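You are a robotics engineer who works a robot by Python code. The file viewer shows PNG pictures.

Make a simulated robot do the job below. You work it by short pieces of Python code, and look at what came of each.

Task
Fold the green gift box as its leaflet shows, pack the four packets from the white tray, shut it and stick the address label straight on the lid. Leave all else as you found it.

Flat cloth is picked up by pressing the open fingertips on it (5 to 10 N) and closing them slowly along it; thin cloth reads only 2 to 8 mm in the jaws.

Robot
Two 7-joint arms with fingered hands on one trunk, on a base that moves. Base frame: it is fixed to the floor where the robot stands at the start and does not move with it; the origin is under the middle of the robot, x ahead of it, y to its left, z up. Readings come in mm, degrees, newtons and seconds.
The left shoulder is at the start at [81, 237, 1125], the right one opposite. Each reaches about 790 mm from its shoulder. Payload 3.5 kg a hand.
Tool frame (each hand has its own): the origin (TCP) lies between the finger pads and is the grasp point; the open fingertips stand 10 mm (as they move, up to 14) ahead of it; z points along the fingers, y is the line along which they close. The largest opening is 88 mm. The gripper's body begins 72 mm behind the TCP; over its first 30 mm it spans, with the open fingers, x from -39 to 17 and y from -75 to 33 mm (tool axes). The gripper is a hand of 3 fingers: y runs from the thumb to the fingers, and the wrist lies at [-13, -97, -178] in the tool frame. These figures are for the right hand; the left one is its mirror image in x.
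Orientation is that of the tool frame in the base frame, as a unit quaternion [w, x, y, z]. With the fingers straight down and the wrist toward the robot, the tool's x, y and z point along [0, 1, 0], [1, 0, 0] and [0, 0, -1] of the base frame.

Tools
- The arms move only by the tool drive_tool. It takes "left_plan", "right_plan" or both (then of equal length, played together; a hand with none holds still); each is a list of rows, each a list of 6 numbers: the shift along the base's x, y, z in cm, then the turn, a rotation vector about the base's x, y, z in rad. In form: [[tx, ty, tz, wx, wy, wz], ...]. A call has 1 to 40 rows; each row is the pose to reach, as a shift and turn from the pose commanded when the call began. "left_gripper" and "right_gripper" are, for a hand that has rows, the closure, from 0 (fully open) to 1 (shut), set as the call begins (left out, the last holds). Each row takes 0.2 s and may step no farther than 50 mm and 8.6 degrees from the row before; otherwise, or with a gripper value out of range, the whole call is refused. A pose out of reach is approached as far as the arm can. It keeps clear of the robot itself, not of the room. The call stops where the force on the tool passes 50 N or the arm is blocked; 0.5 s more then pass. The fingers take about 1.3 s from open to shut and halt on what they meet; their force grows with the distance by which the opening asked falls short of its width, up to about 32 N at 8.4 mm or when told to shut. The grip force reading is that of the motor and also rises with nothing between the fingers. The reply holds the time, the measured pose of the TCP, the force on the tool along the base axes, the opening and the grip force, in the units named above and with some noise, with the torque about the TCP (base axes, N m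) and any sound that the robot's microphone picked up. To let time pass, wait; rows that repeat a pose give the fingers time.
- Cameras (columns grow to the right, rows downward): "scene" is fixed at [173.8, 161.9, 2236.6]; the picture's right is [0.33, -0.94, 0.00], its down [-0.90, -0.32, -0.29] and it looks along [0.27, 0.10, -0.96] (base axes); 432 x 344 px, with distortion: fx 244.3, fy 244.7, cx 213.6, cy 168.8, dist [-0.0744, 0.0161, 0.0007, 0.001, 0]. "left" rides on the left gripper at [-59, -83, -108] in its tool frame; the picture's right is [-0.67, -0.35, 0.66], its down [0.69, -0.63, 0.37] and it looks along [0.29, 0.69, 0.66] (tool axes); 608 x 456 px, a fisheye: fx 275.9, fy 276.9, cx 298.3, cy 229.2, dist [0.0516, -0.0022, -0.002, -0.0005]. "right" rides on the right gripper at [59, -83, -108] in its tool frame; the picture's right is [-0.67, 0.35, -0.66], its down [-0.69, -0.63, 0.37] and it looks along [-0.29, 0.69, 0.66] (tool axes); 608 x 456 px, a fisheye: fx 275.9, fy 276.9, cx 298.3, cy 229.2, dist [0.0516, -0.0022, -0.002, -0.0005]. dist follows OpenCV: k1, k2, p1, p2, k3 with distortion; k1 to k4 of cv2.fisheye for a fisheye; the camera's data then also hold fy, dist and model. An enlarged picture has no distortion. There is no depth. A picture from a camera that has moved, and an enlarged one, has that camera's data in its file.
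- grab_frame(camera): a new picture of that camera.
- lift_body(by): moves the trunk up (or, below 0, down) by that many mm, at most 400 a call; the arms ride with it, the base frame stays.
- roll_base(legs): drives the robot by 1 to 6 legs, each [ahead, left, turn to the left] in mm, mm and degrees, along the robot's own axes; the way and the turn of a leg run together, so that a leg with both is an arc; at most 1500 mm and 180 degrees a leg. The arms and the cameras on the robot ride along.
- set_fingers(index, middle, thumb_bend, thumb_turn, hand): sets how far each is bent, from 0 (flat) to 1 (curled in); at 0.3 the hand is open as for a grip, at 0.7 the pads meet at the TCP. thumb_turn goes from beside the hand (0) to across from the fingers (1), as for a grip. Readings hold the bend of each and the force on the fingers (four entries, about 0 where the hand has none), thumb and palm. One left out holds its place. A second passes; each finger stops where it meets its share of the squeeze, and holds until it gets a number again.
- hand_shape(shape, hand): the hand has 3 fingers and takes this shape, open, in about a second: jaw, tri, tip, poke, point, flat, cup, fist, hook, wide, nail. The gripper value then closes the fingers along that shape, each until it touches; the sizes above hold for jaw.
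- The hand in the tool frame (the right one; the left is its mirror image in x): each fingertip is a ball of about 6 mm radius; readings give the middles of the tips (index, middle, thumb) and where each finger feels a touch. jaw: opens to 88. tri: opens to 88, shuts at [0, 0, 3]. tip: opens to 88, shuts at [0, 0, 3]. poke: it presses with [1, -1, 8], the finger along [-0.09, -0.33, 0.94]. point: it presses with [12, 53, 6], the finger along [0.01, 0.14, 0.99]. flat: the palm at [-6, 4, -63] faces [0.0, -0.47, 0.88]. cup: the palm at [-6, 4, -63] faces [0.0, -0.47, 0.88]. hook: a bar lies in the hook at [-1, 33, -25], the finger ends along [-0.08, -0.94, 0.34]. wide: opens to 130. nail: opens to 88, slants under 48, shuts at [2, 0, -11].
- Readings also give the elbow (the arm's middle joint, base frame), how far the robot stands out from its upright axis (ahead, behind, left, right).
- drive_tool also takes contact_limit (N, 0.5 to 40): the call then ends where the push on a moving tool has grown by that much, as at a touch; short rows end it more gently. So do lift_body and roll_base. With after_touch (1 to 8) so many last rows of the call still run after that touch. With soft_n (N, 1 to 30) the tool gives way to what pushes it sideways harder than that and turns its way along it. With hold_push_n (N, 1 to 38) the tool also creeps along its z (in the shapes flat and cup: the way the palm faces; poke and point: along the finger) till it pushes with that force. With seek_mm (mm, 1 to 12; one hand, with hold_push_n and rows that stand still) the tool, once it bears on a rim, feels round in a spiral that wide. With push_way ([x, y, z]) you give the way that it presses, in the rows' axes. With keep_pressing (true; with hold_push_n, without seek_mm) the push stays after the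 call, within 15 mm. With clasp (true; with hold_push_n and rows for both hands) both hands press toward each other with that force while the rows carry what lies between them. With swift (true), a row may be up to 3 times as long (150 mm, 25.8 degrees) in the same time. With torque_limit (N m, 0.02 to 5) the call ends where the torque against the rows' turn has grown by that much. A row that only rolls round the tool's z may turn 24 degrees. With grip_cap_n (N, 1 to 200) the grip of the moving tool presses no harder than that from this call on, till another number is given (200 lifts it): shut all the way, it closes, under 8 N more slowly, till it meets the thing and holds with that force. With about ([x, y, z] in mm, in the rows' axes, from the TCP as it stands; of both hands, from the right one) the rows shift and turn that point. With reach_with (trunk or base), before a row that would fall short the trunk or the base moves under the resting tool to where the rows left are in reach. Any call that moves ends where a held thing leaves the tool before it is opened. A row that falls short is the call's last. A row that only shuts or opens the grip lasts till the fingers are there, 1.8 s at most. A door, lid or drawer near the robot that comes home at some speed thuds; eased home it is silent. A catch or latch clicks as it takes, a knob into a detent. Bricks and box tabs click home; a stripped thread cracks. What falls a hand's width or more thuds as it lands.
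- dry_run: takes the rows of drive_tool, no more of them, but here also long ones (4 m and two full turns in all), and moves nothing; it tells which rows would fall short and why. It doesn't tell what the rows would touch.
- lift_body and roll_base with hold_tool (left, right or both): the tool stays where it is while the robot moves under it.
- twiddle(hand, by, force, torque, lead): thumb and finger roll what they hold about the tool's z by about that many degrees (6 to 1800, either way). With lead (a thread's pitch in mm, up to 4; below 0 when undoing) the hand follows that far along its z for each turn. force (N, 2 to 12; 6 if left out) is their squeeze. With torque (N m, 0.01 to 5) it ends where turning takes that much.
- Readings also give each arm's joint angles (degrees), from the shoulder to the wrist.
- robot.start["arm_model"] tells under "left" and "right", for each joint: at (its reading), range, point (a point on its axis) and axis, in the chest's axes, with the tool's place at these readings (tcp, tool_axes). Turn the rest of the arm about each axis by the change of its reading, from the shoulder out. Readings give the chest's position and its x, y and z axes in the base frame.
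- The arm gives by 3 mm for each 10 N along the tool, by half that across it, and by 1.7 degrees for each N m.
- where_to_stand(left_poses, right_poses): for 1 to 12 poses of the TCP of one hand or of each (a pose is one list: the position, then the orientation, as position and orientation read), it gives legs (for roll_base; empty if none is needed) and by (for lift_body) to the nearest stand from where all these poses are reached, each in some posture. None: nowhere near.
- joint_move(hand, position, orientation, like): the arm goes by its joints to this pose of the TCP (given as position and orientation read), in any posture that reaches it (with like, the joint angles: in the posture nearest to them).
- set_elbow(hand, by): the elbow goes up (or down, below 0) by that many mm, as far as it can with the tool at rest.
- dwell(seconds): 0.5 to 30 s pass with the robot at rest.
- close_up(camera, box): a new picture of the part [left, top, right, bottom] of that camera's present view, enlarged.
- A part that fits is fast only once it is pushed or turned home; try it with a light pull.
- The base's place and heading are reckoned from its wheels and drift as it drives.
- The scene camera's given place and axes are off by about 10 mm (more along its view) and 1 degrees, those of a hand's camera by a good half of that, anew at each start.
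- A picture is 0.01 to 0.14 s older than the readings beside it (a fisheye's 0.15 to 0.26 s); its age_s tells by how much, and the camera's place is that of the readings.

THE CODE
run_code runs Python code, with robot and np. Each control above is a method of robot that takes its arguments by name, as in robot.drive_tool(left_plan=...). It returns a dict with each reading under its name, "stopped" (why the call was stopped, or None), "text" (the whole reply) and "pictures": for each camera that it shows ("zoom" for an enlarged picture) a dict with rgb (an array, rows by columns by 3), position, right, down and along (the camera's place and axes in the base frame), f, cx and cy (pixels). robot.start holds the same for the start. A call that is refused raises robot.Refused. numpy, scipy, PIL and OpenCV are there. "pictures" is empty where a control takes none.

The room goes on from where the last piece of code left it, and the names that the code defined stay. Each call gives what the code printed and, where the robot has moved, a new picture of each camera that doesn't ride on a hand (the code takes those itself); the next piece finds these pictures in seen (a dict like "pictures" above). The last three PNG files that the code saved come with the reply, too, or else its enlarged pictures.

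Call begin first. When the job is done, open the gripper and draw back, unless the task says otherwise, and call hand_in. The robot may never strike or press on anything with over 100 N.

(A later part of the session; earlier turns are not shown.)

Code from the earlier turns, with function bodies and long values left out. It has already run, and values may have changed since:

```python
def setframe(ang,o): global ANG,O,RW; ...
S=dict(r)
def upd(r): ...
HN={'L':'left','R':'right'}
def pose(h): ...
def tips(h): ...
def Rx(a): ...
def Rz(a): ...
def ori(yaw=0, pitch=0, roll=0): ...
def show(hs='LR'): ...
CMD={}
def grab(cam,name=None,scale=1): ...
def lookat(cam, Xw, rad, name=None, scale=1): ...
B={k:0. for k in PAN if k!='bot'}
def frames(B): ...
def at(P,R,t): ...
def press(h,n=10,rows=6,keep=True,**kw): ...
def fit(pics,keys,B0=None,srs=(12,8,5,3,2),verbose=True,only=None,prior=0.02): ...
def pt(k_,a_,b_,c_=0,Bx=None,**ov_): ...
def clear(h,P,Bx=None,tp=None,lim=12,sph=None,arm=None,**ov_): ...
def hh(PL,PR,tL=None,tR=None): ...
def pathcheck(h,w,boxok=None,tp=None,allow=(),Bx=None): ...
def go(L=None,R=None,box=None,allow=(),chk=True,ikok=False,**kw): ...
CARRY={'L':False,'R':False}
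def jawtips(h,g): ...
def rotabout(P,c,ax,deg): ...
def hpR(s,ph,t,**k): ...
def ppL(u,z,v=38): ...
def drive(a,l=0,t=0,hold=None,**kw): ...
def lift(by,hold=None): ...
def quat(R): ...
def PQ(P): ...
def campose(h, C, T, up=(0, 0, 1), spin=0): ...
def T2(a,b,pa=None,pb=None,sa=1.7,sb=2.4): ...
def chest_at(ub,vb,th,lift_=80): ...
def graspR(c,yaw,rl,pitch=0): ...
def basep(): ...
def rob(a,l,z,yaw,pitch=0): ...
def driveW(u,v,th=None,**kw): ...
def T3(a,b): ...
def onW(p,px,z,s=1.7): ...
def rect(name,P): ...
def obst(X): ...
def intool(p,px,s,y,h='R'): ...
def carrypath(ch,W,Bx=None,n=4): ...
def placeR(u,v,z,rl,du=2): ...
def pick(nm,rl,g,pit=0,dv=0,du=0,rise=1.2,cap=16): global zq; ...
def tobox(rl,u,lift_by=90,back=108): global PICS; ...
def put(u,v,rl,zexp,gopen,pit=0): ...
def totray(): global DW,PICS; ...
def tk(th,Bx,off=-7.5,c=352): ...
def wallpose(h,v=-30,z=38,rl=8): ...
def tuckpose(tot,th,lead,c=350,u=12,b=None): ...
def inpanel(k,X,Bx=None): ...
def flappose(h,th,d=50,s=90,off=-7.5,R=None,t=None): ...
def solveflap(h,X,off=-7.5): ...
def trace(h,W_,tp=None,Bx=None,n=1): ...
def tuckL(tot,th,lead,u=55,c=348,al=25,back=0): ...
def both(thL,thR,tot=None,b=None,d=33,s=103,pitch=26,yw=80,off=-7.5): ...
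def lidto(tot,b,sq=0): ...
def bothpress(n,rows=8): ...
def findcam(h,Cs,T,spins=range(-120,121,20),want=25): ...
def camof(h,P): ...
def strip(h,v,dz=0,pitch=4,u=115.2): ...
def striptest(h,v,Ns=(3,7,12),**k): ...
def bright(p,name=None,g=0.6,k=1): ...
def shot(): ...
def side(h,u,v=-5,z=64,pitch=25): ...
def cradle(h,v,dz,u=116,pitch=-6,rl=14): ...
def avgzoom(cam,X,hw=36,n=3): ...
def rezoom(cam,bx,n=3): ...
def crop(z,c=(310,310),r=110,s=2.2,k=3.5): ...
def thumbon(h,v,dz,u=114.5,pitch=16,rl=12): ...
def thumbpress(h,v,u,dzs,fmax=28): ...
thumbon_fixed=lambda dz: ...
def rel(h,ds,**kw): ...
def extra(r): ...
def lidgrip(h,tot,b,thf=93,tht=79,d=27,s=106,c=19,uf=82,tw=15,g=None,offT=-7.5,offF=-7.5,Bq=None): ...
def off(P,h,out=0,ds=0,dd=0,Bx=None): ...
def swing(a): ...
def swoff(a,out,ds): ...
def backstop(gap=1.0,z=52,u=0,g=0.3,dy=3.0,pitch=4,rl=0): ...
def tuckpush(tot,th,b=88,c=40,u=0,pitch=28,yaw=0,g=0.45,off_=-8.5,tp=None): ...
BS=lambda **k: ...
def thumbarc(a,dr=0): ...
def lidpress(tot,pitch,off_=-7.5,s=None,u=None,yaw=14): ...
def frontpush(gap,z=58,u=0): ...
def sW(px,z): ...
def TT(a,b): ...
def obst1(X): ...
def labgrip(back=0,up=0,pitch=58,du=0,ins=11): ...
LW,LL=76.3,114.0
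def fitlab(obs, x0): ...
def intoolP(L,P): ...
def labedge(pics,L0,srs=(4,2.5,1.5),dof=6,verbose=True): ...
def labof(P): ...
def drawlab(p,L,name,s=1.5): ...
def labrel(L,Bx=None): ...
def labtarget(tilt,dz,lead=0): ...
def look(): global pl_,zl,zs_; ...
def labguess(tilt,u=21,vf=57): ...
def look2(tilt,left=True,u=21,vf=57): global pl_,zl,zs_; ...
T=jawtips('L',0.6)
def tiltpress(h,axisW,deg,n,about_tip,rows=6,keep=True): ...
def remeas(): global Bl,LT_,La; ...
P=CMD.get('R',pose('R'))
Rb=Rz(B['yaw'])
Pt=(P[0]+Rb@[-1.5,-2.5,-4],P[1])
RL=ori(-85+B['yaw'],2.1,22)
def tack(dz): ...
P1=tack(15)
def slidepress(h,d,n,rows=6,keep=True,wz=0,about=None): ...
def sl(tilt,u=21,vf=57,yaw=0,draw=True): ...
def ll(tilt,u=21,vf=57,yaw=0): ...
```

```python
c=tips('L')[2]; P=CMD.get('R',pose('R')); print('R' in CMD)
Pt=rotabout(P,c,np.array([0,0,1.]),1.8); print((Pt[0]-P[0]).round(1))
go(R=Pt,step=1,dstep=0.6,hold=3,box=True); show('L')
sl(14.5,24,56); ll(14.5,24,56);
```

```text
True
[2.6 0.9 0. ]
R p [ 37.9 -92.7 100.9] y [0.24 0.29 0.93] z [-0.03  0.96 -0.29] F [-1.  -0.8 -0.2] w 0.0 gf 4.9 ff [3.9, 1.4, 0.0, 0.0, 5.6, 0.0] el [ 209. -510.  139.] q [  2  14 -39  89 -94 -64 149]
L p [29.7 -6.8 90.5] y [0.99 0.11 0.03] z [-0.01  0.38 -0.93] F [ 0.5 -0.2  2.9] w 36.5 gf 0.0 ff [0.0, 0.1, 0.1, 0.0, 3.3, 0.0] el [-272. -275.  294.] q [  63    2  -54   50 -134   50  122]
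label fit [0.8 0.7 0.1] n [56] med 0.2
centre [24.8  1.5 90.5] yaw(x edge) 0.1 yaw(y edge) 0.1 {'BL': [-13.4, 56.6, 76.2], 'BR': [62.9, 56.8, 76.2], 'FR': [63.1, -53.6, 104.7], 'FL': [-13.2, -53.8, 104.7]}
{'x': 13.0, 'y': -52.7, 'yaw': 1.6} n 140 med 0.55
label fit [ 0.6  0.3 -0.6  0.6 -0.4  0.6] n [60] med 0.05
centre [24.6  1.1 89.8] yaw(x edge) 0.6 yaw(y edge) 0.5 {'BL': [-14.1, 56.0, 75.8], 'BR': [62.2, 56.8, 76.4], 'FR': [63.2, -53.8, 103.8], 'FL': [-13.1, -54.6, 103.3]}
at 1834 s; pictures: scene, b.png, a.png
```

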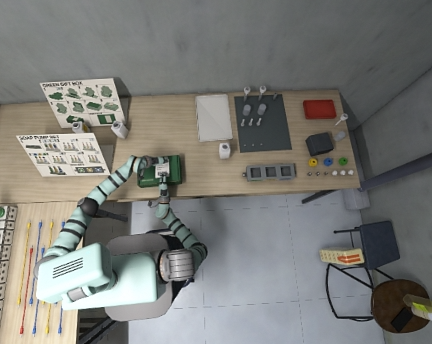

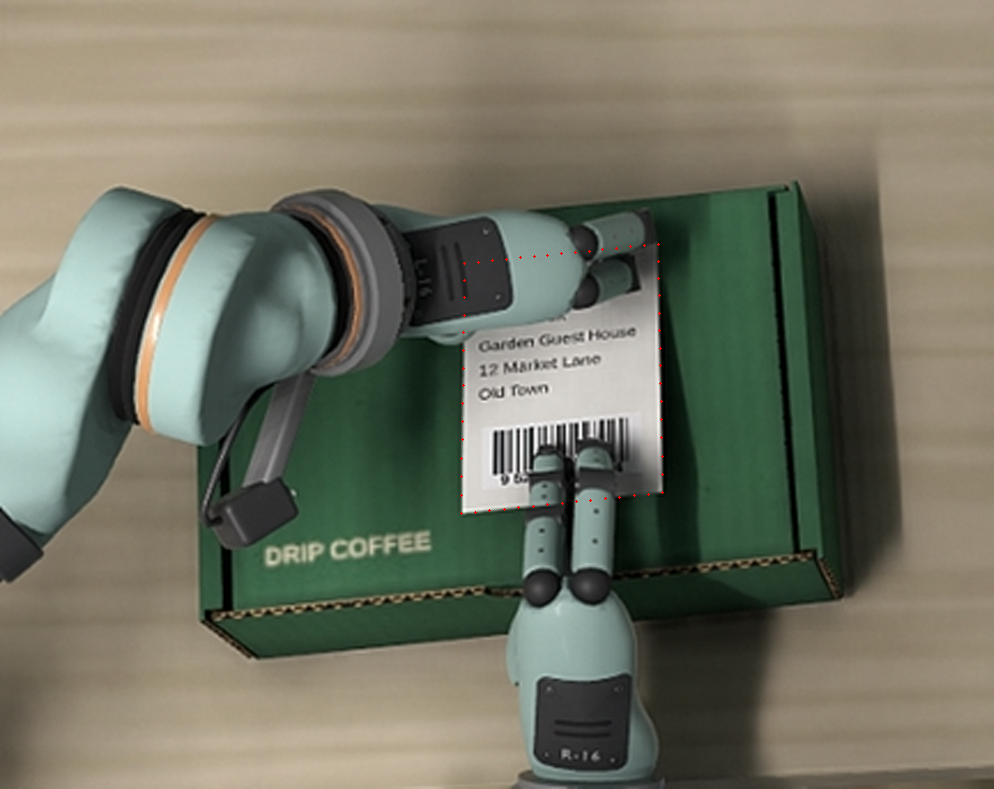

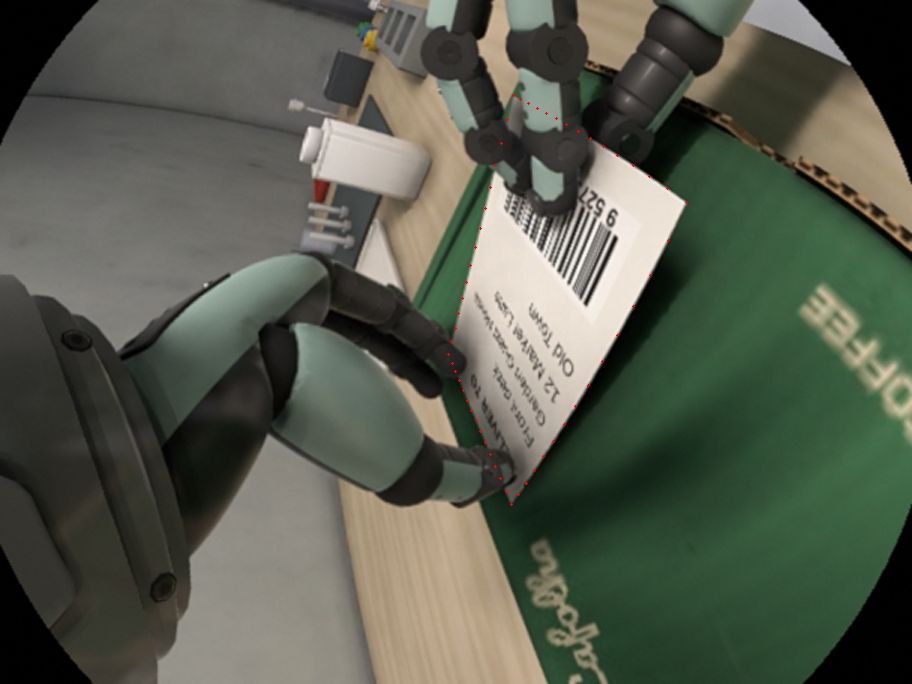

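```python
CARRY['R']=False
P=CMD.get('R',pose('R'))
r=go(R=(P[0]+[1.2,1.0,0],P[1]),gR=0.84,step=0.6,hold=8,box=True); show('L'); print(r['right_bend'])
r=upd(robot.dwell(seconds=1)); show('LR'); print(r['right_bend'])
print(np.array([inpanel('bot',x) for x in tips('R')]).round(1))
sl(11,24.5,56.5); ll(11,24.5,56.5);
```

```text
R p [ 37.9 -90.8 103.5] y [0.24 0.29 0.93] z [-0.03  0.96 -0.29] F [0.3 0.5 0.6] w 14.8 gf 0.0 ff [0.0, 0.0, 0.1, 0.0, 0.3, 0.1] el [ 208. -510.  138.] q [  2  13 -39  88 -94 -64 149]
L p [28.3 -6.1 88.9] y [0.99 0.11 0.04] z [-0.01  0.38 -0.93] F [-1.7 -0.7  3.6] w 35.8 gf 0.0 ff [2.5, 0.0, 0.0, 0.0, 0.6, 0.0] el [-272. -274.  293.] q [  62    2  -54   50 -133   50  122]
[0.64, 0.63, 0.63, 1.0]
L p [28.1 -6.2 89.2] y [0.99 0.11 0.04] z [-0.    0.38 -0.93] F [-0.2 -0.6  2.4] w 35.2 gf 0.1 ff [2.6, 0.1, 0.0, 0.0, 0.4, 0.0] el [-272. -274.  293.] q [  62    2  -54   50 -133   50  122]
R p [ 37.8 -90.8 103.6] y [0.24 0.29 0.93] z [-0.03  0.96 -0.29] F [ 1.  -1.  -0.2] w 14.8 gf 0.1 ff [0.0, 0.0, 0.1, 0.0, 0.4, 0.0] el [ 208. -510.  138.] q [  2  13 -39  88 -94 -64 149]
[0.64, 0.63, 0.63, 1.0]
[[ 24.5 -33.8 114.4]
 [ 37.8 -33.2 110.2]
 [ 21.8 -41.8  87.9]]
label fit [-0.6 -0.5 -0.9] n [52] med 0.21
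centre [23.8  0.1 87.1] yaw(x edge) -0.9 yaw(y edge) -0.9 {'BL': [-13.4, 56.7, 76.2], 'BR': [62.9, 55.5, 76.2], 'FR': [61.1, -56.4, 98.0], 'FL': [-15.2, -55.2, 98.0]}
{'x': 12.4, 'y': -53.2, 'yaw': 1.2} n 171 med 0.65
label fit [-0.6 -1.9 -0.8  0.3 -0.  -0.9] n [68] med 0.04
centre [23.9 -1.4 86.3] yaw(x edge) -0.9 yaw(y edge) -0.9 {'BL': [-13.4, 55.2, 75.7], 'BR': [62.8, 54.0, 75.7], 'FR': [61.2, -57.9, 96.9], 'FL': [-15.1, -56.8, 96.9]}
at 1839 s; pictures: scene, b.png, a.png
```

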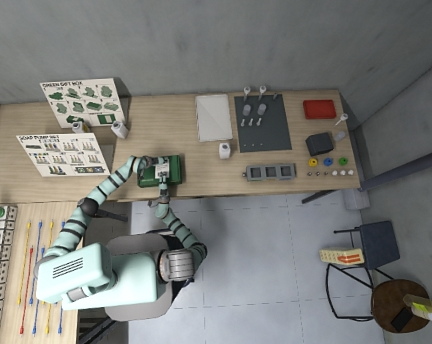

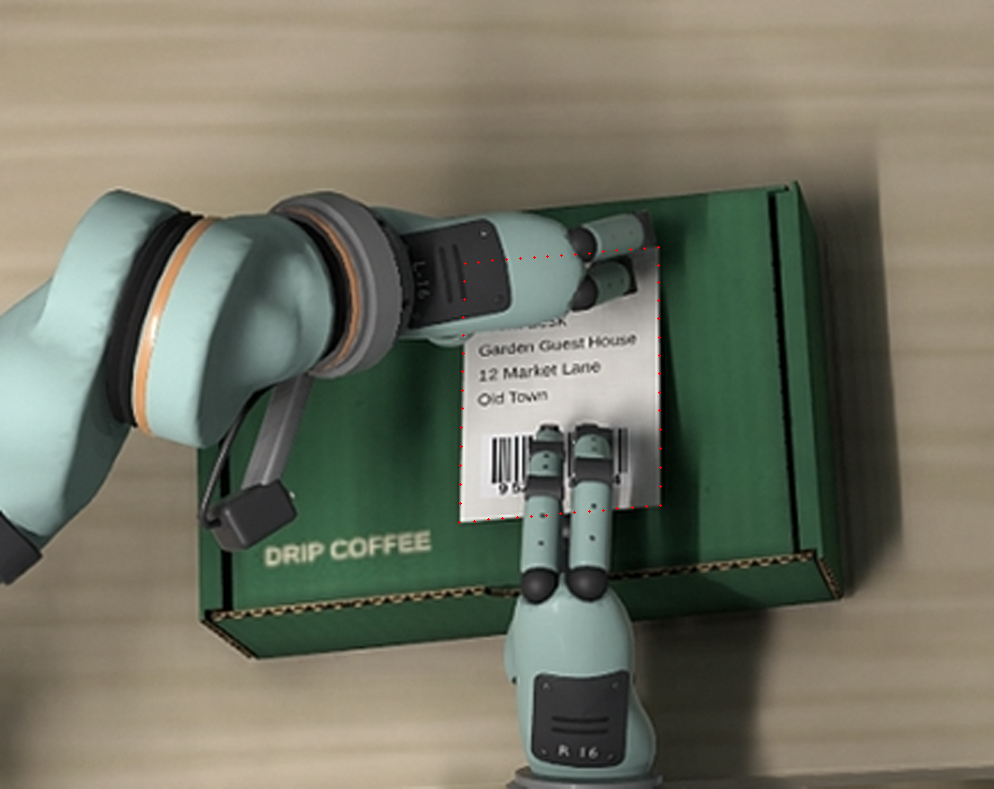

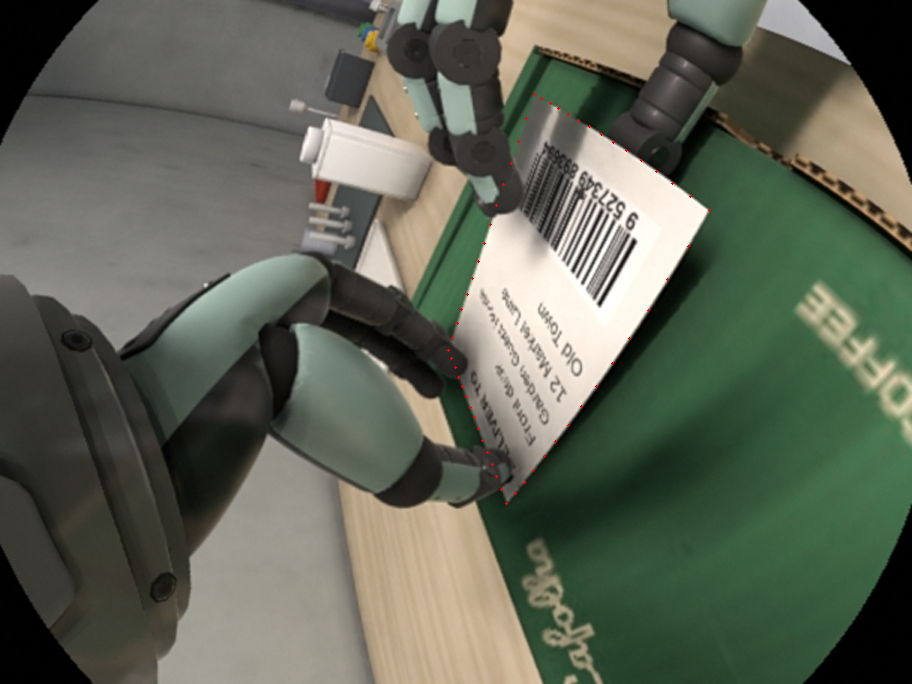

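```python
P=CMD.get('R',pose('R'))
r=go(R=[(P[0]+Rb@[2,0,0],P[1]),(P[0]+Rb@[2.5,-5,0],P[1])],step=1,hold=3,box=True); show('L')
print(np.array([inpanel('bot',x) for x in tips('R')]).round(1))
sl(10,24.5,56); ll(10,24.5,55);
```

```text
R p [ 38.7 -97.4 101.9] y [0.24 0.29 0.93] z [-0.03  0.96 -0.29] F [0.8 0.  0.5] w 17.1 gf 0.0 ff [0.0, 0.1, 0.1, 0.0, 0.3, 0.0] el [ 210. -512.  137.] q [  1  14 -39  89 -94 -64 149]
L p [28.3 -6.6 89.4] y [0.99 0.11 0.04] z [-0.01  0.38 -0.93] F [ 0.3 -0.6  3.1] w 34.4 gf 0.0 ff [1.2, 0.0, 0.0, 0.0, 1.2, 0.0] el [-272. -274.  293.] q [  62    2  -54   50 -134   50  122]
[[ 25.3 -40.4 112.7]
 [ 38.6 -39.8 108.5]
 [ 22.8 -49.2  86.6]]
label fit [-0.3  0.4 -0.6] n [52] med 0.15
centre [24.3  0.3 86.1] yaw(x edge) -0.6 yaw(y edge) -0.6 {'BL': [-13.3, 56.8, 76.2], 'BR': [63.0, 56.0, 76.2], 'FR': [61.8, -56.3, 96.0], 'FL': [-14.5, -55.5, 96.0]}
{'x': 12.9, 'y': -53.6, 'yaw': 1.3} n 173 med 0.67
label fit [ 0.4 -0.5 -0.6 -0.2 -0.3 -0.2] n [65] med 0.05
centre [24.8 -1.6 85.5] yaw(x edge) -0.2 yaw(y edge) -0.3 {'BL': [-13.0, 54.7, 75.3], 'BR': [63.3, 54.4, 75.7], 'FR': [62.7, -57.8, 95.8], 'FL': [-13.6, -57.5, 95.4]}
at 1842 s; pictures: scene, b.png, a.png
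```

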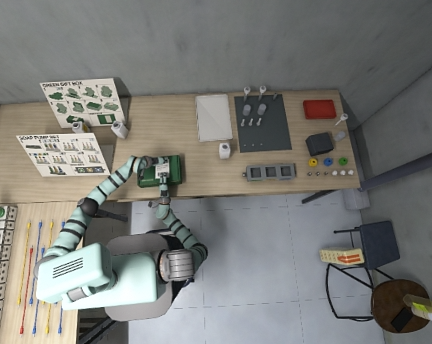

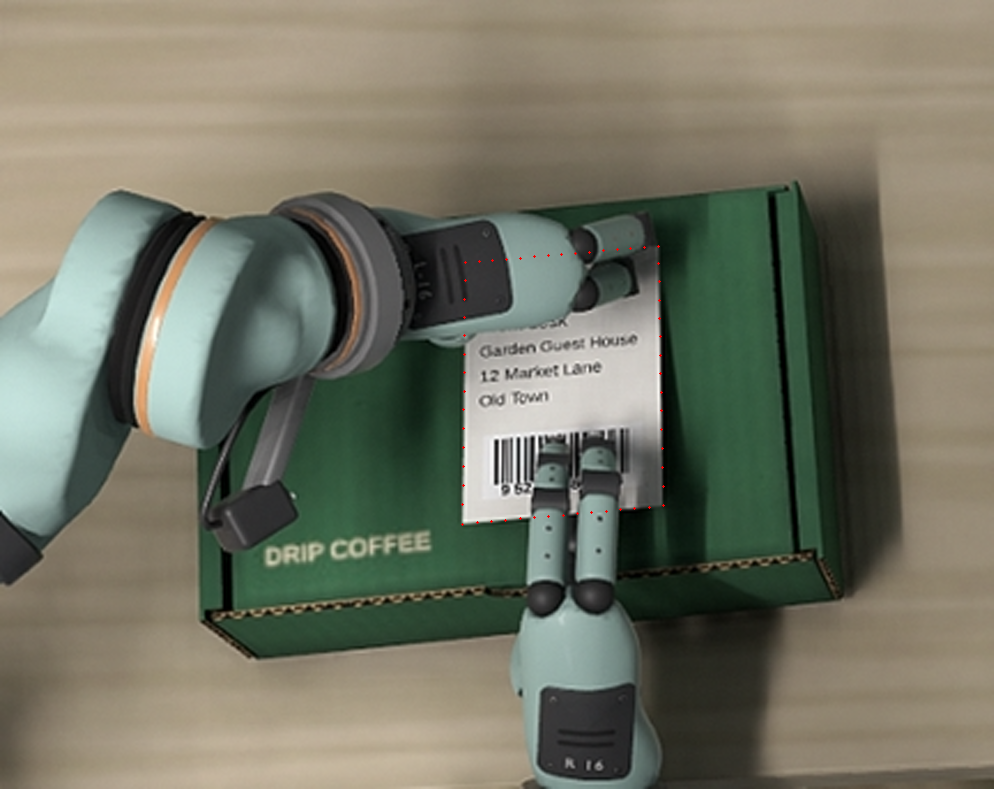

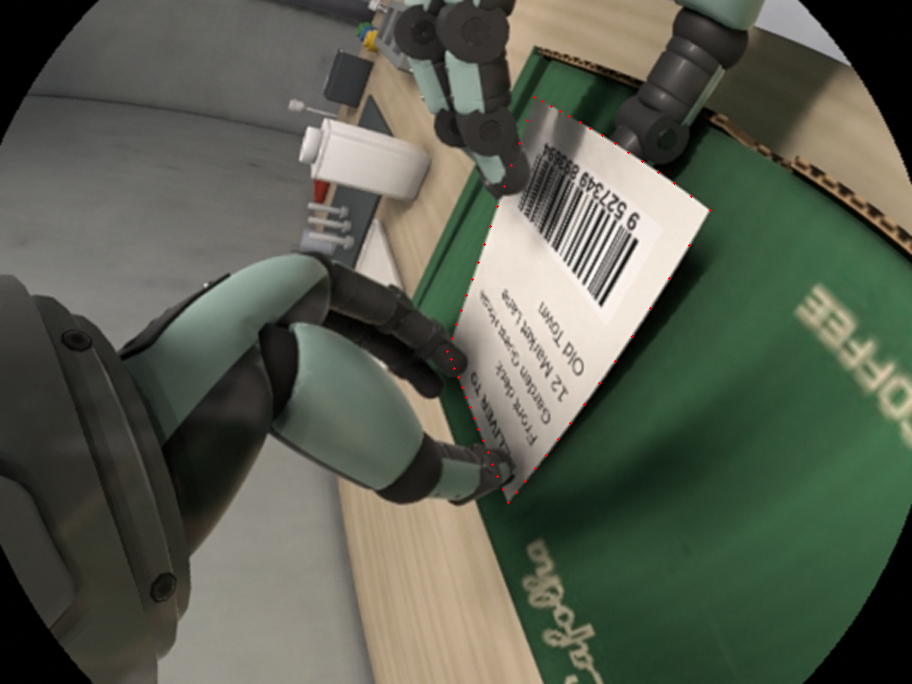

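```python
P=CMD.get('R',pose('R'))
r=go(R=[(P[0]+Rb@[1.2,-3,0],P[1]),(P[0]+Rb@[1.8,-12,-1],P[1]),(P[0]+Rb@[1.8,-22,-0.5],P[1])],step=1.2,hold=3,box=True); show('L')
print([l for l in r['text'].split('\n') if 'sound' in l.lower() or 'heard' in l.lower()])
print(np.array([inpanel('bot',x) for x in tips('R')]).round(1))
sl(0,24.5,56.5); ll(0,24.5,55);
```

```text
R p [  42.4 -118.8  102.6] y [0.24 0.29 0.93] z [-0.03  0.96 -0.29] F [ 0.5  0.2 -0.2] w 14.6 gf 0.1 ff [0.1, 0.0, 0.1, 0.1, 0.1, 0.0] el [ 218. -532.  140.] q [ -2  15 -40  93 -94 -65 149]
L p [28.3 -7.9 87.4] y [0.99 0.11 0.04] z [-0.01  0.38 -0.93] F [ 0.2 -0.6  4.1] w 35.0 gf 0.0 ff [1.2, 0.0, 0.1, 0.1, 2.5, 0.0] el [-269. -277.  294.] q [  62    2  -54   49 -133   49  121]
[]
[[ 28.5 -61.8 113.4]
 [ 41.9 -61.2 109.2]
 [ 25.7 -70.5  87.8]]
label fit [-0.1 -0.9 -0.3] n [60] med 0.22
centre [24.4 -1.4 76.2] yaw(x edge) -0.3 yaw(y edge) -0.3 {'BL': [-13.4, 55.8, 76.2], 'BR': [62.9, 55.3, 76.2], 'FR': [62.2, -58.7, 76.2], 'FL': [-14.1, -58.2, 76.2]}
{'x': 14.3, 'y': -54.1, 'yaw': 0.9} n 167 med 0.54
label fit [ 0.6 -1.3 -1.8  1.8 -0.3 -0.3] n [80] med 0.04
centre [25.1 -3.3 74.4] yaw(x edge) -0.3 yaw(y edge) -0.3 {'BL': [-12.8, 53.8, 76.0], 'BR': [63.5, 53.5, 76.4], 'FR': [63.0, -60.4, 72.7], 'FL': [-13.3, -60.1, 72.3]}
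at 1847 s; pictures: scene, b.png, a.png
```

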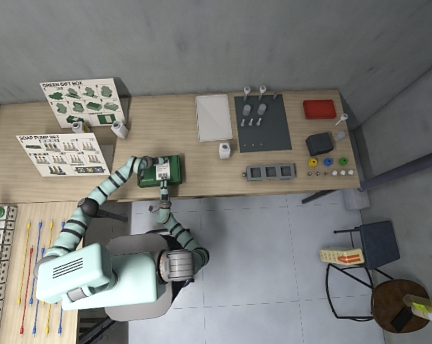

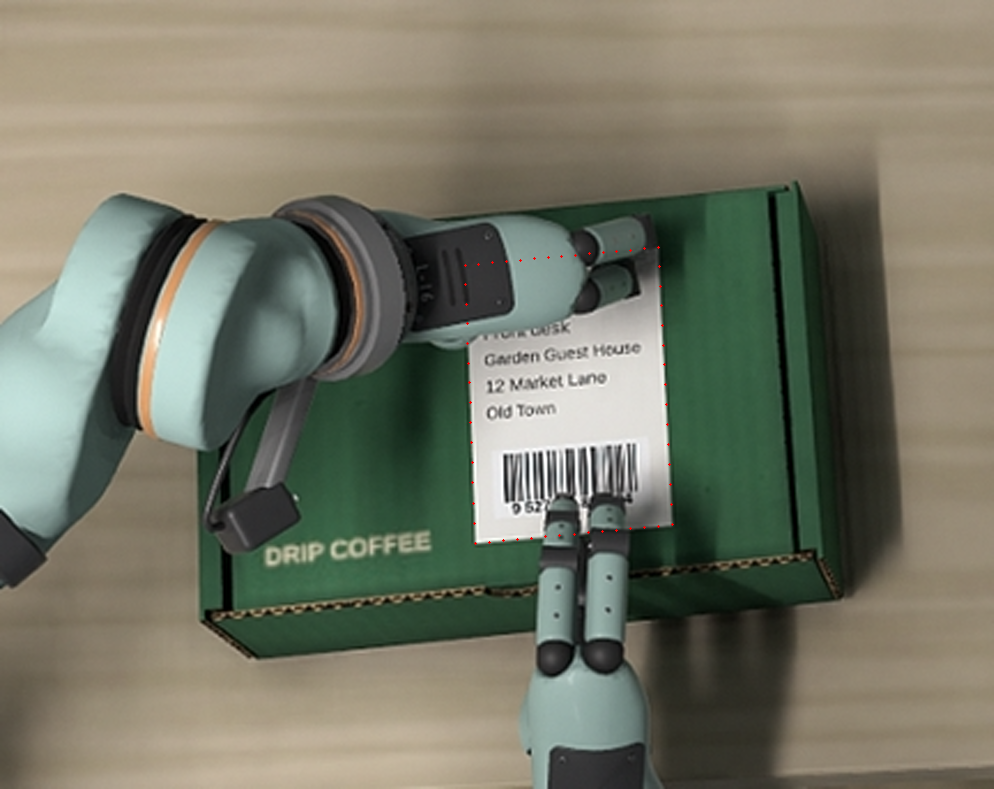

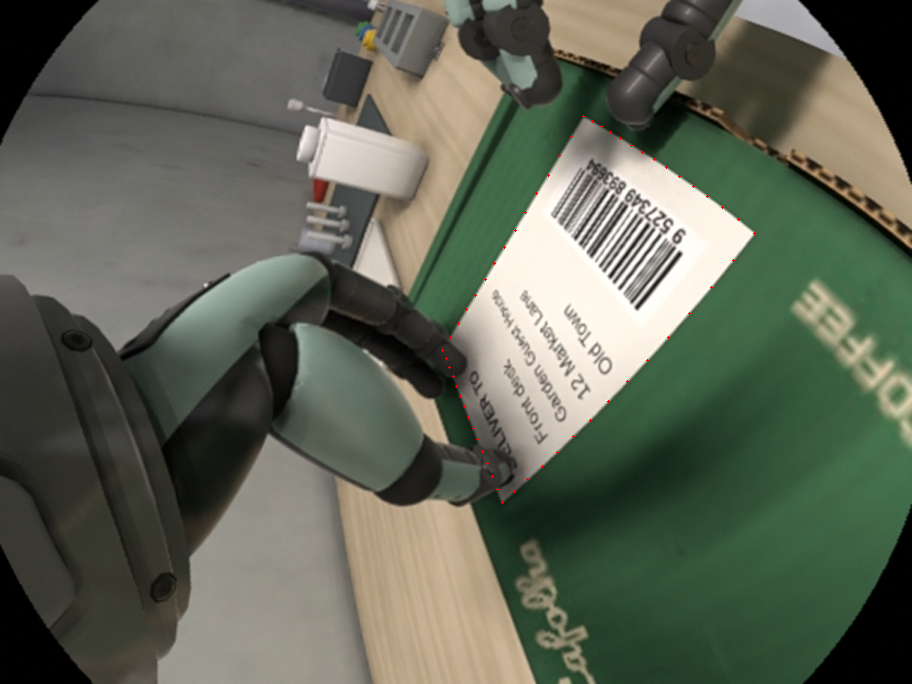

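```python
P=CMD.get('R',pose('R'))
r=go(R=[(P[0]+Rb@[0,-25,10],P[1]),(P[0]+Rb@[20,-40,45],P[1])],step=8,hold=2,box=True)
r=press('L',10,12,True,push_way=[0,0,-1]); print(r['text'][:700])
print(np.array([inpanel('bot',x) for x in tips('L')]).round(1))
r=rel('L',[[0,0,3],[0,0,7],[0,0,14],[0,0,20],[0,0,20]]); show('L')
sl(0,24.5,56); ll(0,24.5,55);
```

```text
R p [  64.1 -157.4  148.2] y [0.24 0.29 0.93] z [-0.03  0.96 -0.29] F [-0.4  0.1 -0.2] w 14.6 gf 0.1 ff [0.0, 0.0, 0.1, 0.0, 0.1, 0.1] el [ 240. -574.  144.] q [-10  20 -39 110 -92 -61 139]
L p [28.3 -7.3 87.2] y [0.99 0.11 0.04] z [-0.    0.38 -0.93] F [-1.7  0.9  8.7] w 35.3 gf 0.0 ff [5.5, 0.1, 0.0, 0.0, 4.0, 0.1] el [-269. -276.  293.] q [  62    2  -54   49 -133   49  121]
time_s: 1852.5
left_position: [504.1, 545.3, 937.2]
left_orientation: [-0.029, 0.949, 0.247, 0.191]
left_force: [0.2, 1.9, 8.7]
left_mean force: [0.04, 1.32, 9.36]
left_still pressing with: 10
left_ft_torque: [0.01, 0.0, 0.01]
left_grip_width: 35.3
left_grasp_force: 0.0
left_shape: jaw
left_bend: [0.54, 0.54, 0.54, 1.0]
left_finger forces: [5.5, 0.1, 0.0, 0.0, 4.0, 0.1]
left_fingertips: [[-5.6, 23.2, 2.7], [9.4, 24.4, 2.9], [0.3, -24.2, 1.7]]
left_touch: [[-7.9, 25.2, 9.9], -, [-3.4, -27.1, 9.1]]
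left_joint angles: [62.2, 1.9, -53.8, 48.6, -132.8, 48.8, 120.7]
left_elbow: [142.1, 715.9, 1143.2]
right_position: [378.9, 455.0, 998.2]
right_orientation: [0.258, 0.515, 0.616, 0.537]
right_force:
[[41.  41.4 82. ]
 [40.8 55.4 87.5]
 [-6.7 42.3 83.3]]
L p [ 29.5  -8.6 103.3] y [0.99 0.11 0.04] z [-0.01  0.38 -0.93] F [0.9 0.3 0.5] w 35.5 gf 0.0 ff [0.0, 0.0, 0.0, 0.1, 0.0, 0.0] el [-274. -273.  299.] q [  63    4  -54   53 -134   51  124]
label fit [-0.1 -0.8 -0.4] n [82] med 0.21
centre [24.4 -1.8 76.2] yaw(x edge) -0.4 yaw(y edge) -0.4 {'BL': [-13.4, 55.5, 76.2], 'BR': [62.9, 55.0, 76.2], 'FR': [62.2, -59.0, 76.2], 'FL': [-14.1, -58.5, 76.2]}
{'x': 13.4, 'y': -52.6, 'yaw': 0.6} n 200 med 0.66
label fit [ 0.4 -0.  -0.3  1.7 -0.1 -0.3] n [109] med 0.05
centre [24.9 -2.  75.9] yaw(x edge) -0.3 yaw(y edge) -0.3 {'BL': [-12.9, 55.2, 77.5], 'BR': [63.4, 54.7, 77.6], 'FR': [62.7, -59.2, 74.3], 'FL': [-13.6, -58.8, 74.2]}
at 1854 s; pictures: scene, b.png, a.png
```

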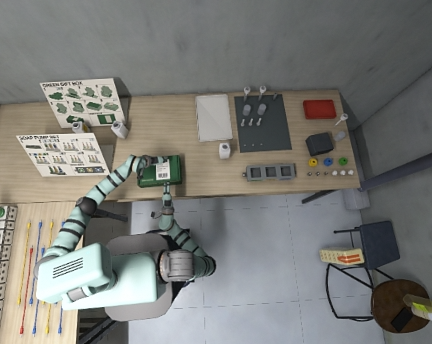

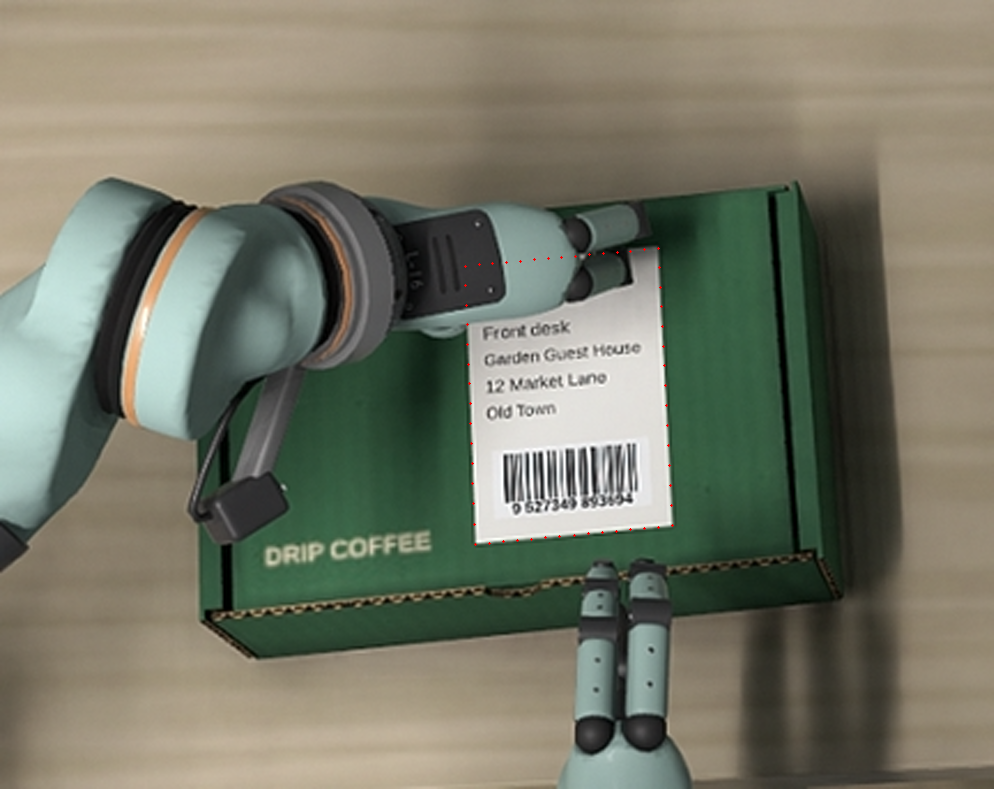

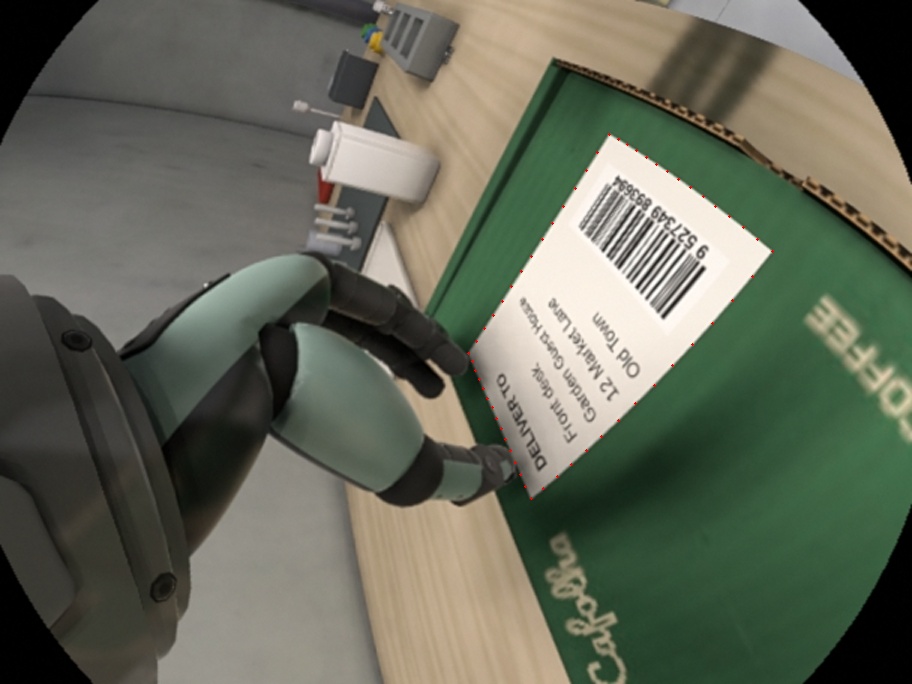

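```python
P=pose('R')
PRv=(np.array([215,-150,190.]),ori(40,25))
print(pathcheck('R',[(P[0]+[70,0,30],P[1]),PRv],None))
print(rob(380,-170,290,35,20), rob(380,170,290,-35,20))
go(R=[(P[0]+[70,0,30],P[1]),PRv],dry=True)
```

```text
({}, np.float64(0.0019130604440457913), {})
(array([  71.58, -176.58,  290.  ]), array([[-0.8 , -0.56, -0.21],
       [-0.6 ,  0.75,  0.27],
       [ 0.  ,  0.34, -0.94]])) (array([-268.24, -187.56,  290.  ]), array([[-0.84,  0.51,  0.19],
       [ 0.55,  0.79,  0.29],
       [ 0.  ,  0.34, -0.94]]))
every row is in reach
right fingertips at the last pose, as now bent (base frame): [[445.0, 333.0, 1042.0], [458.0, 326.0, 1041.0], [438.0, 308.0, 1031.0]]
at 1854 s; pictures: scene
```

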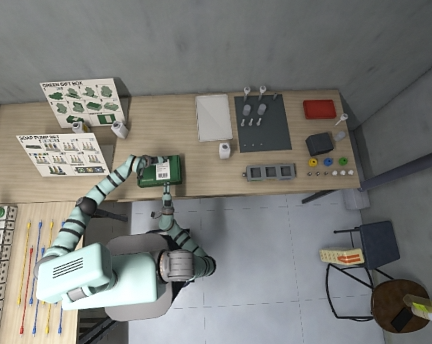

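```python
P=pose('R'); PRv=(np.array([190,-165,220.]),ori(40,25))
go(R=[(P[0]+[60,0,45],P[1]),PRv],step=25,dstep=6,hold=1)
def sounds(r): return [l for l in r['text'].split('\n') if any(k in l.lower() for k in('sound','heard','click','thud','crack'))]
def dab(u,v,n=8,Rr=None,tp=[-2.5,0,2.2],rows=9):
    Rr=RL if Rr is None else Rr
    Pd=lambda dz: at(pt('bot',u,v,74.7+6.5+dz),Rr,tp)
    go(L=[Pd(16),Pd(4)],step=8,hold=2,box=True,quiet=True)
    r=press('L',n,rows,False,push_way=[0,0,-1]); print('   ',sounds(r),np.array([inpanel('bot',x) for x in tips('L')]).round(1).tolist())
    rel('L',[[0,0,3],[0,0,8],[0,0,14],[0,0,18]])
RL=ori(-85+B['yaw'],1.8,22)
for v in (20,-2,-24,-47):
    dab(25,v)
sl(0,24.5,56); ll(0,24.5,55);
```

```text
R p [ 188.  -166.1  218.9] y [-0.58  0.69  0.43] z [-0.28  0.33 -0.9 ] F [0.1 0.5 0.3] w 14.5 gf 0.0 ff [0.1, 0.1, 0.0, 0.1, 0.0, 0.0] el [ 450. -491.  477.] q [ 11 101 -37 130 -18  -3 101]
L p [ 35.5 -31.8  85.5] y [0.99 0.1  0.03] z [-0.01  0.37 -0.93] F [ 0.9 -0.6  8. ] w 33.5 gf 0.0 ff [6.2, 0.1, 0.1, 0.0, 2.6, 0.0] el [-284. -277.  291.] q [  62    5  -59   58 -136   50  130]
    [] [[47.2, 17.5, 79.7], [47.7, 30.6, 85.5], [-0.4, 19.0, 80.9]]
L p [ 35.9 -52.2  85.7] y [0.99 0.1  0.03] z [-0.01  0.38 -0.93] F [-0.1 -1.   7.3] w 34.2 gf 0.0 ff [5.9, 0.0, 0.0, 0.1, 1.8, 0.1] el [-298. -279.  281.] q [  59    7  -61   65 -142   51  136]
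    [] [[47.9, -3.1, 80.1], [47.7, 10.2, 85.8], [0.5, -2.1, 80.2]]
L p [ 37.6 -74.3  85. ] y [1.   0.09 0.03] z [-0.    0.38 -0.93] F [-1.9  0.3  8.9] w 35.4 gf 0.1 ff [7.9, 0.0, 0.0, 0.0, 1.2, 0.0] el [-309. -284.  271.] q [  57    8  -62   71 -147   53  140]
    [] [[49.2, -25.4, 79.4], [49.1, -12.1, 85.2], [1.8, -24.3, 80.7]]
L p [ 35.9 -97.   84.2] y [0.99 0.1  0.03] z [-0.01  0.38 -0.93] F [-1.3 -1.   9.9] w 33.8 gf 0.1 ff [5.3, 0.0, 0.1, 0.0, 4.4, 0.0] el [-320. -291.  264.] q [  54   10  -62   78 -152   56  145]
    [] [[47.3, -47.6, 77.7], [46.8, -34.6, 84.4], [-0.7, -47.6, 79.3]]
label fit [-0.2  0.2 -0.5] n [73] med 0.25
centre [24.3 -0.8 76.2] yaw(x edge) -0.5 yaw(y edge) -0.5 {'BL': [-13.3, 56.5, 76.2], 'BR': [63.0, 55.9, 76.2], 'FR': [62.0, -58.1, 76.2], 'FL': [-14.3, -57.5, 76.2]}
{'x': 12.0, 'y': -53.4, 'yaw': 1.1} n 239 med 0.64
label fit [-0.7 -1.1 -2.2  1.9  0.1 -0.2] n [84] med 0.05
centre [23.8 -3.1 74. ] yaw(x edge) -0.2 yaw(y edge) -0.2 {'BL': [-14.2, 54.1, 75.9], 'BR': [62.1, 53.8, 75.8], 'FR': [61.7, -60.2, 72.1], 'FL': [-14.6, -59.9, 72.2]}
at 1877 s; pictures: scene, b.png, a.png
```

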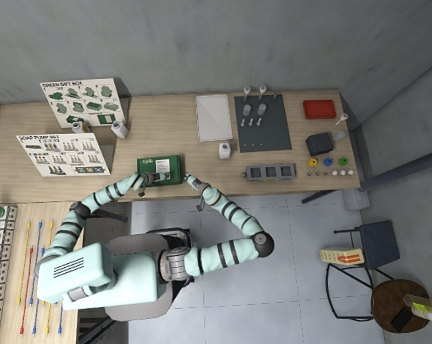

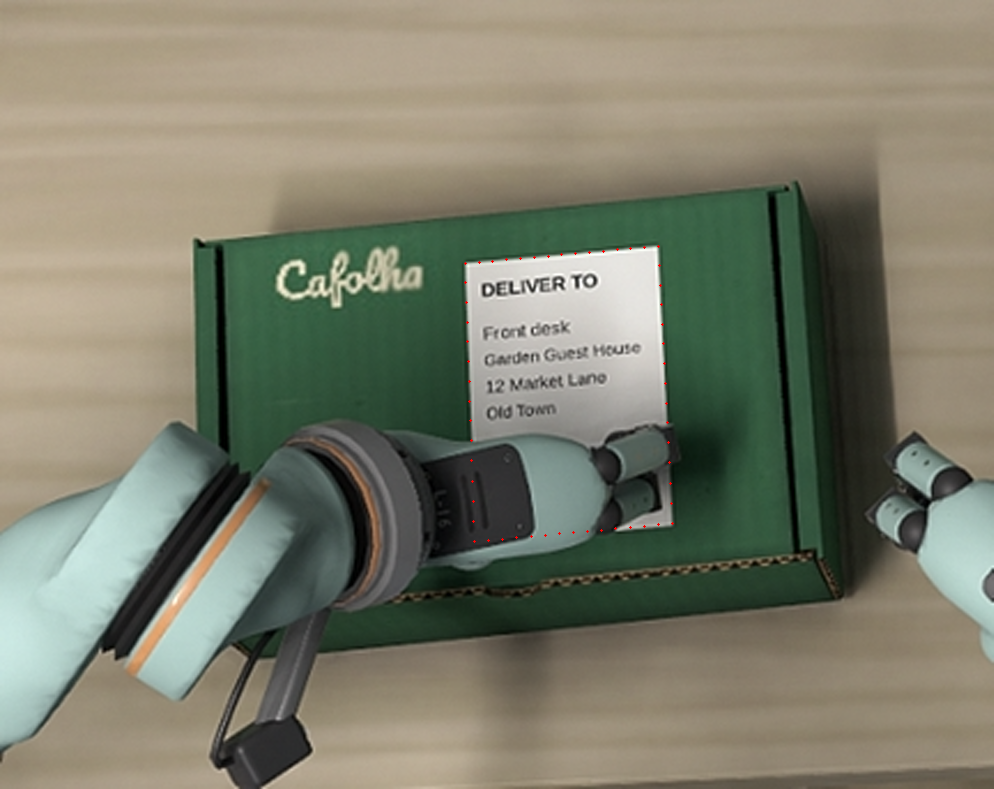

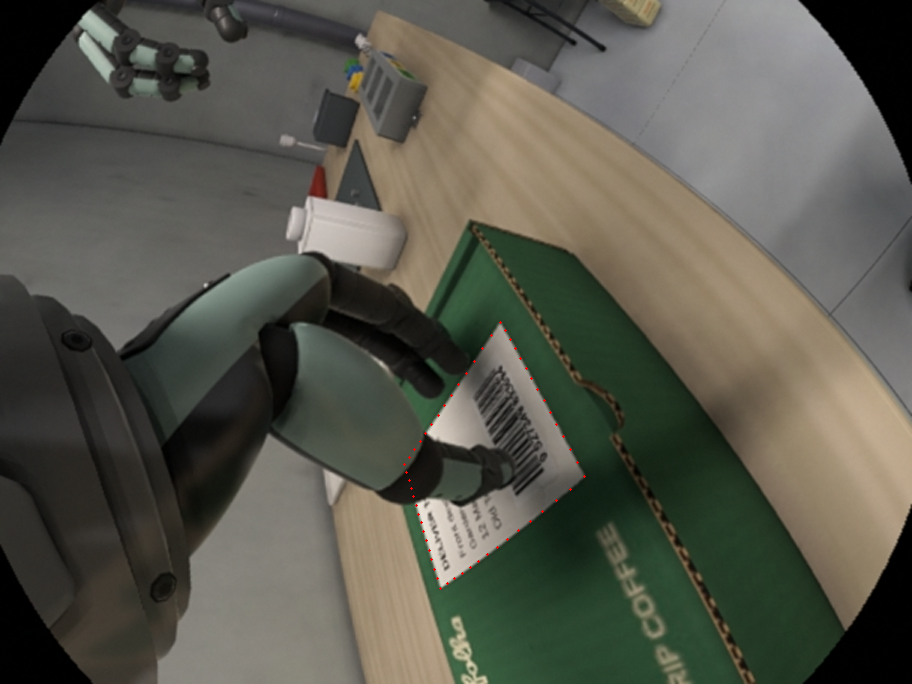

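```python
P=pose('L'); go(L=(P[0]+[0,0,8],P[1]),gL=0.92,hold=7,box=True,quiet=True)
print(S['left_fingertips'])
for v in (-45,-20,0,22,45):
    dab(24.5,v,10,rows=9)
sl(0,24.5,56); ll(0,24.5,55);
```

```text
[[-4.1, 9.1, 2.3], [9.0, 8.4, 3.6], [0.9, -9.9, 1.6]]
L p [ 37.4 -95.   84.6] y [0.99 0.1  0.04] z [-0.    0.38 -0.93] F [-0.3  2.9 10.8] w 6.0 gf 0.1 ff [11.3, 0.0, 0.0, 0.0, 0.0, 0.1] el [-317. -294.  260.] q [  54   10  -62   78 -153   56  144]
    [] [[33.3, -47.1, 78.4], [33.0, -34.2, 83.8], [14.7, -44.1, 80.0]]
L p [ 37.2 -68.9  85.8] y [1.   0.09 0.03] z [-0.    0.38 -0.93] F [-0.2  4.6 11.4] w 7.2 gf 0.2 ff [10.7, 0.0, 0.0, 0.1, 0.0, 0.0] el [-305. -281.  275.] q [  58    8  -62   70 -145   52  140]
    [] [[34.1, -21.3, 79.3], [33.5, -8.2, 85.0], [15.0, -18.0, 81.2]]
L p [ 37.2 -47.7  86.3] y [0.99 0.09 0.04] z [-0.    0.38 -0.93] F [-1.5  0.6 10.9] w 7.1 gf 0.0 ff [10.5, 0.1, 0.0, 0.0, 0.1, 0.0] el [-294. -279.  282.] q [  59    7  -60   64 -141   51  135]
    [] [[34.9, -0.7, 80.8], [33.8, 13.1, 85.5], [15.4, 3.2, 81.7]]
L p [ 35.8 -28.4  88. ] y [0.99 0.09 0.04] z [-0.    0.38 -0.93] F [-0.6  0.5 10.1] w 6.3 gf 0.0 ff [11.2, 0.0, 0.0, 0.0, 0.0, 0.0] el [-284. -275.  291.] q [  61    4  -58   56 -135   49  128]
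    [] [[32.0, 20.2, 81.4], [32.7, 32.3, 87.2], [14.3, 22.5, 83.4]]
L p [34.5 -3.5 87.4] y [0.99 0.09 0.04] z [-0.    0.38 -0.92] F [ 0.7  0.9 11. ] w 6.6 gf 0.0 ff [11.0, 0.0, 0.1, 0.0, 0.0, 0.0] el [-260. -273.  303.] q [  64    1  -56   45 -128   47  119]
    [] [[32.9, 43.9, 81.2], [31.9, 57.3, 86.6], [13.5, 47.4, 82.8]]
label fit [-0.1 -0.8 -0.3] n [83] med 0.21
centre [24.4 -1.8 76.2] yaw(x edge) -0.3 yaw(y edge) -0.3 {'BL': [-13.4, 55.4, 76.2], 'BR': [62.9, 55.0, 76.2], 'FR': [62.2, -59.0, 76.2], 'FL': [-14.1, -58.6, 76.2]}
{'x': 14.4, 'y': -52.6, 'yaw': 0.9} n 209 med 0.64
label fit [-0.3  0.1 -0.4  1.7  0.1 -0.4] n [112] med 0.05
centre [24.2 -1.9 75.8] yaw(x edge) -0.4 yaw(y edge) -0.4 {'BL': [-13.6, 55.3, 77.5], 'BR': [62.7, 54.8, 77.4], 'FR': [62.0, -59.1, 74.1], 'FL': [-14.3, -58.6, 74.1]}
at 1903 s; pictures: scene, b.png, a.png
```

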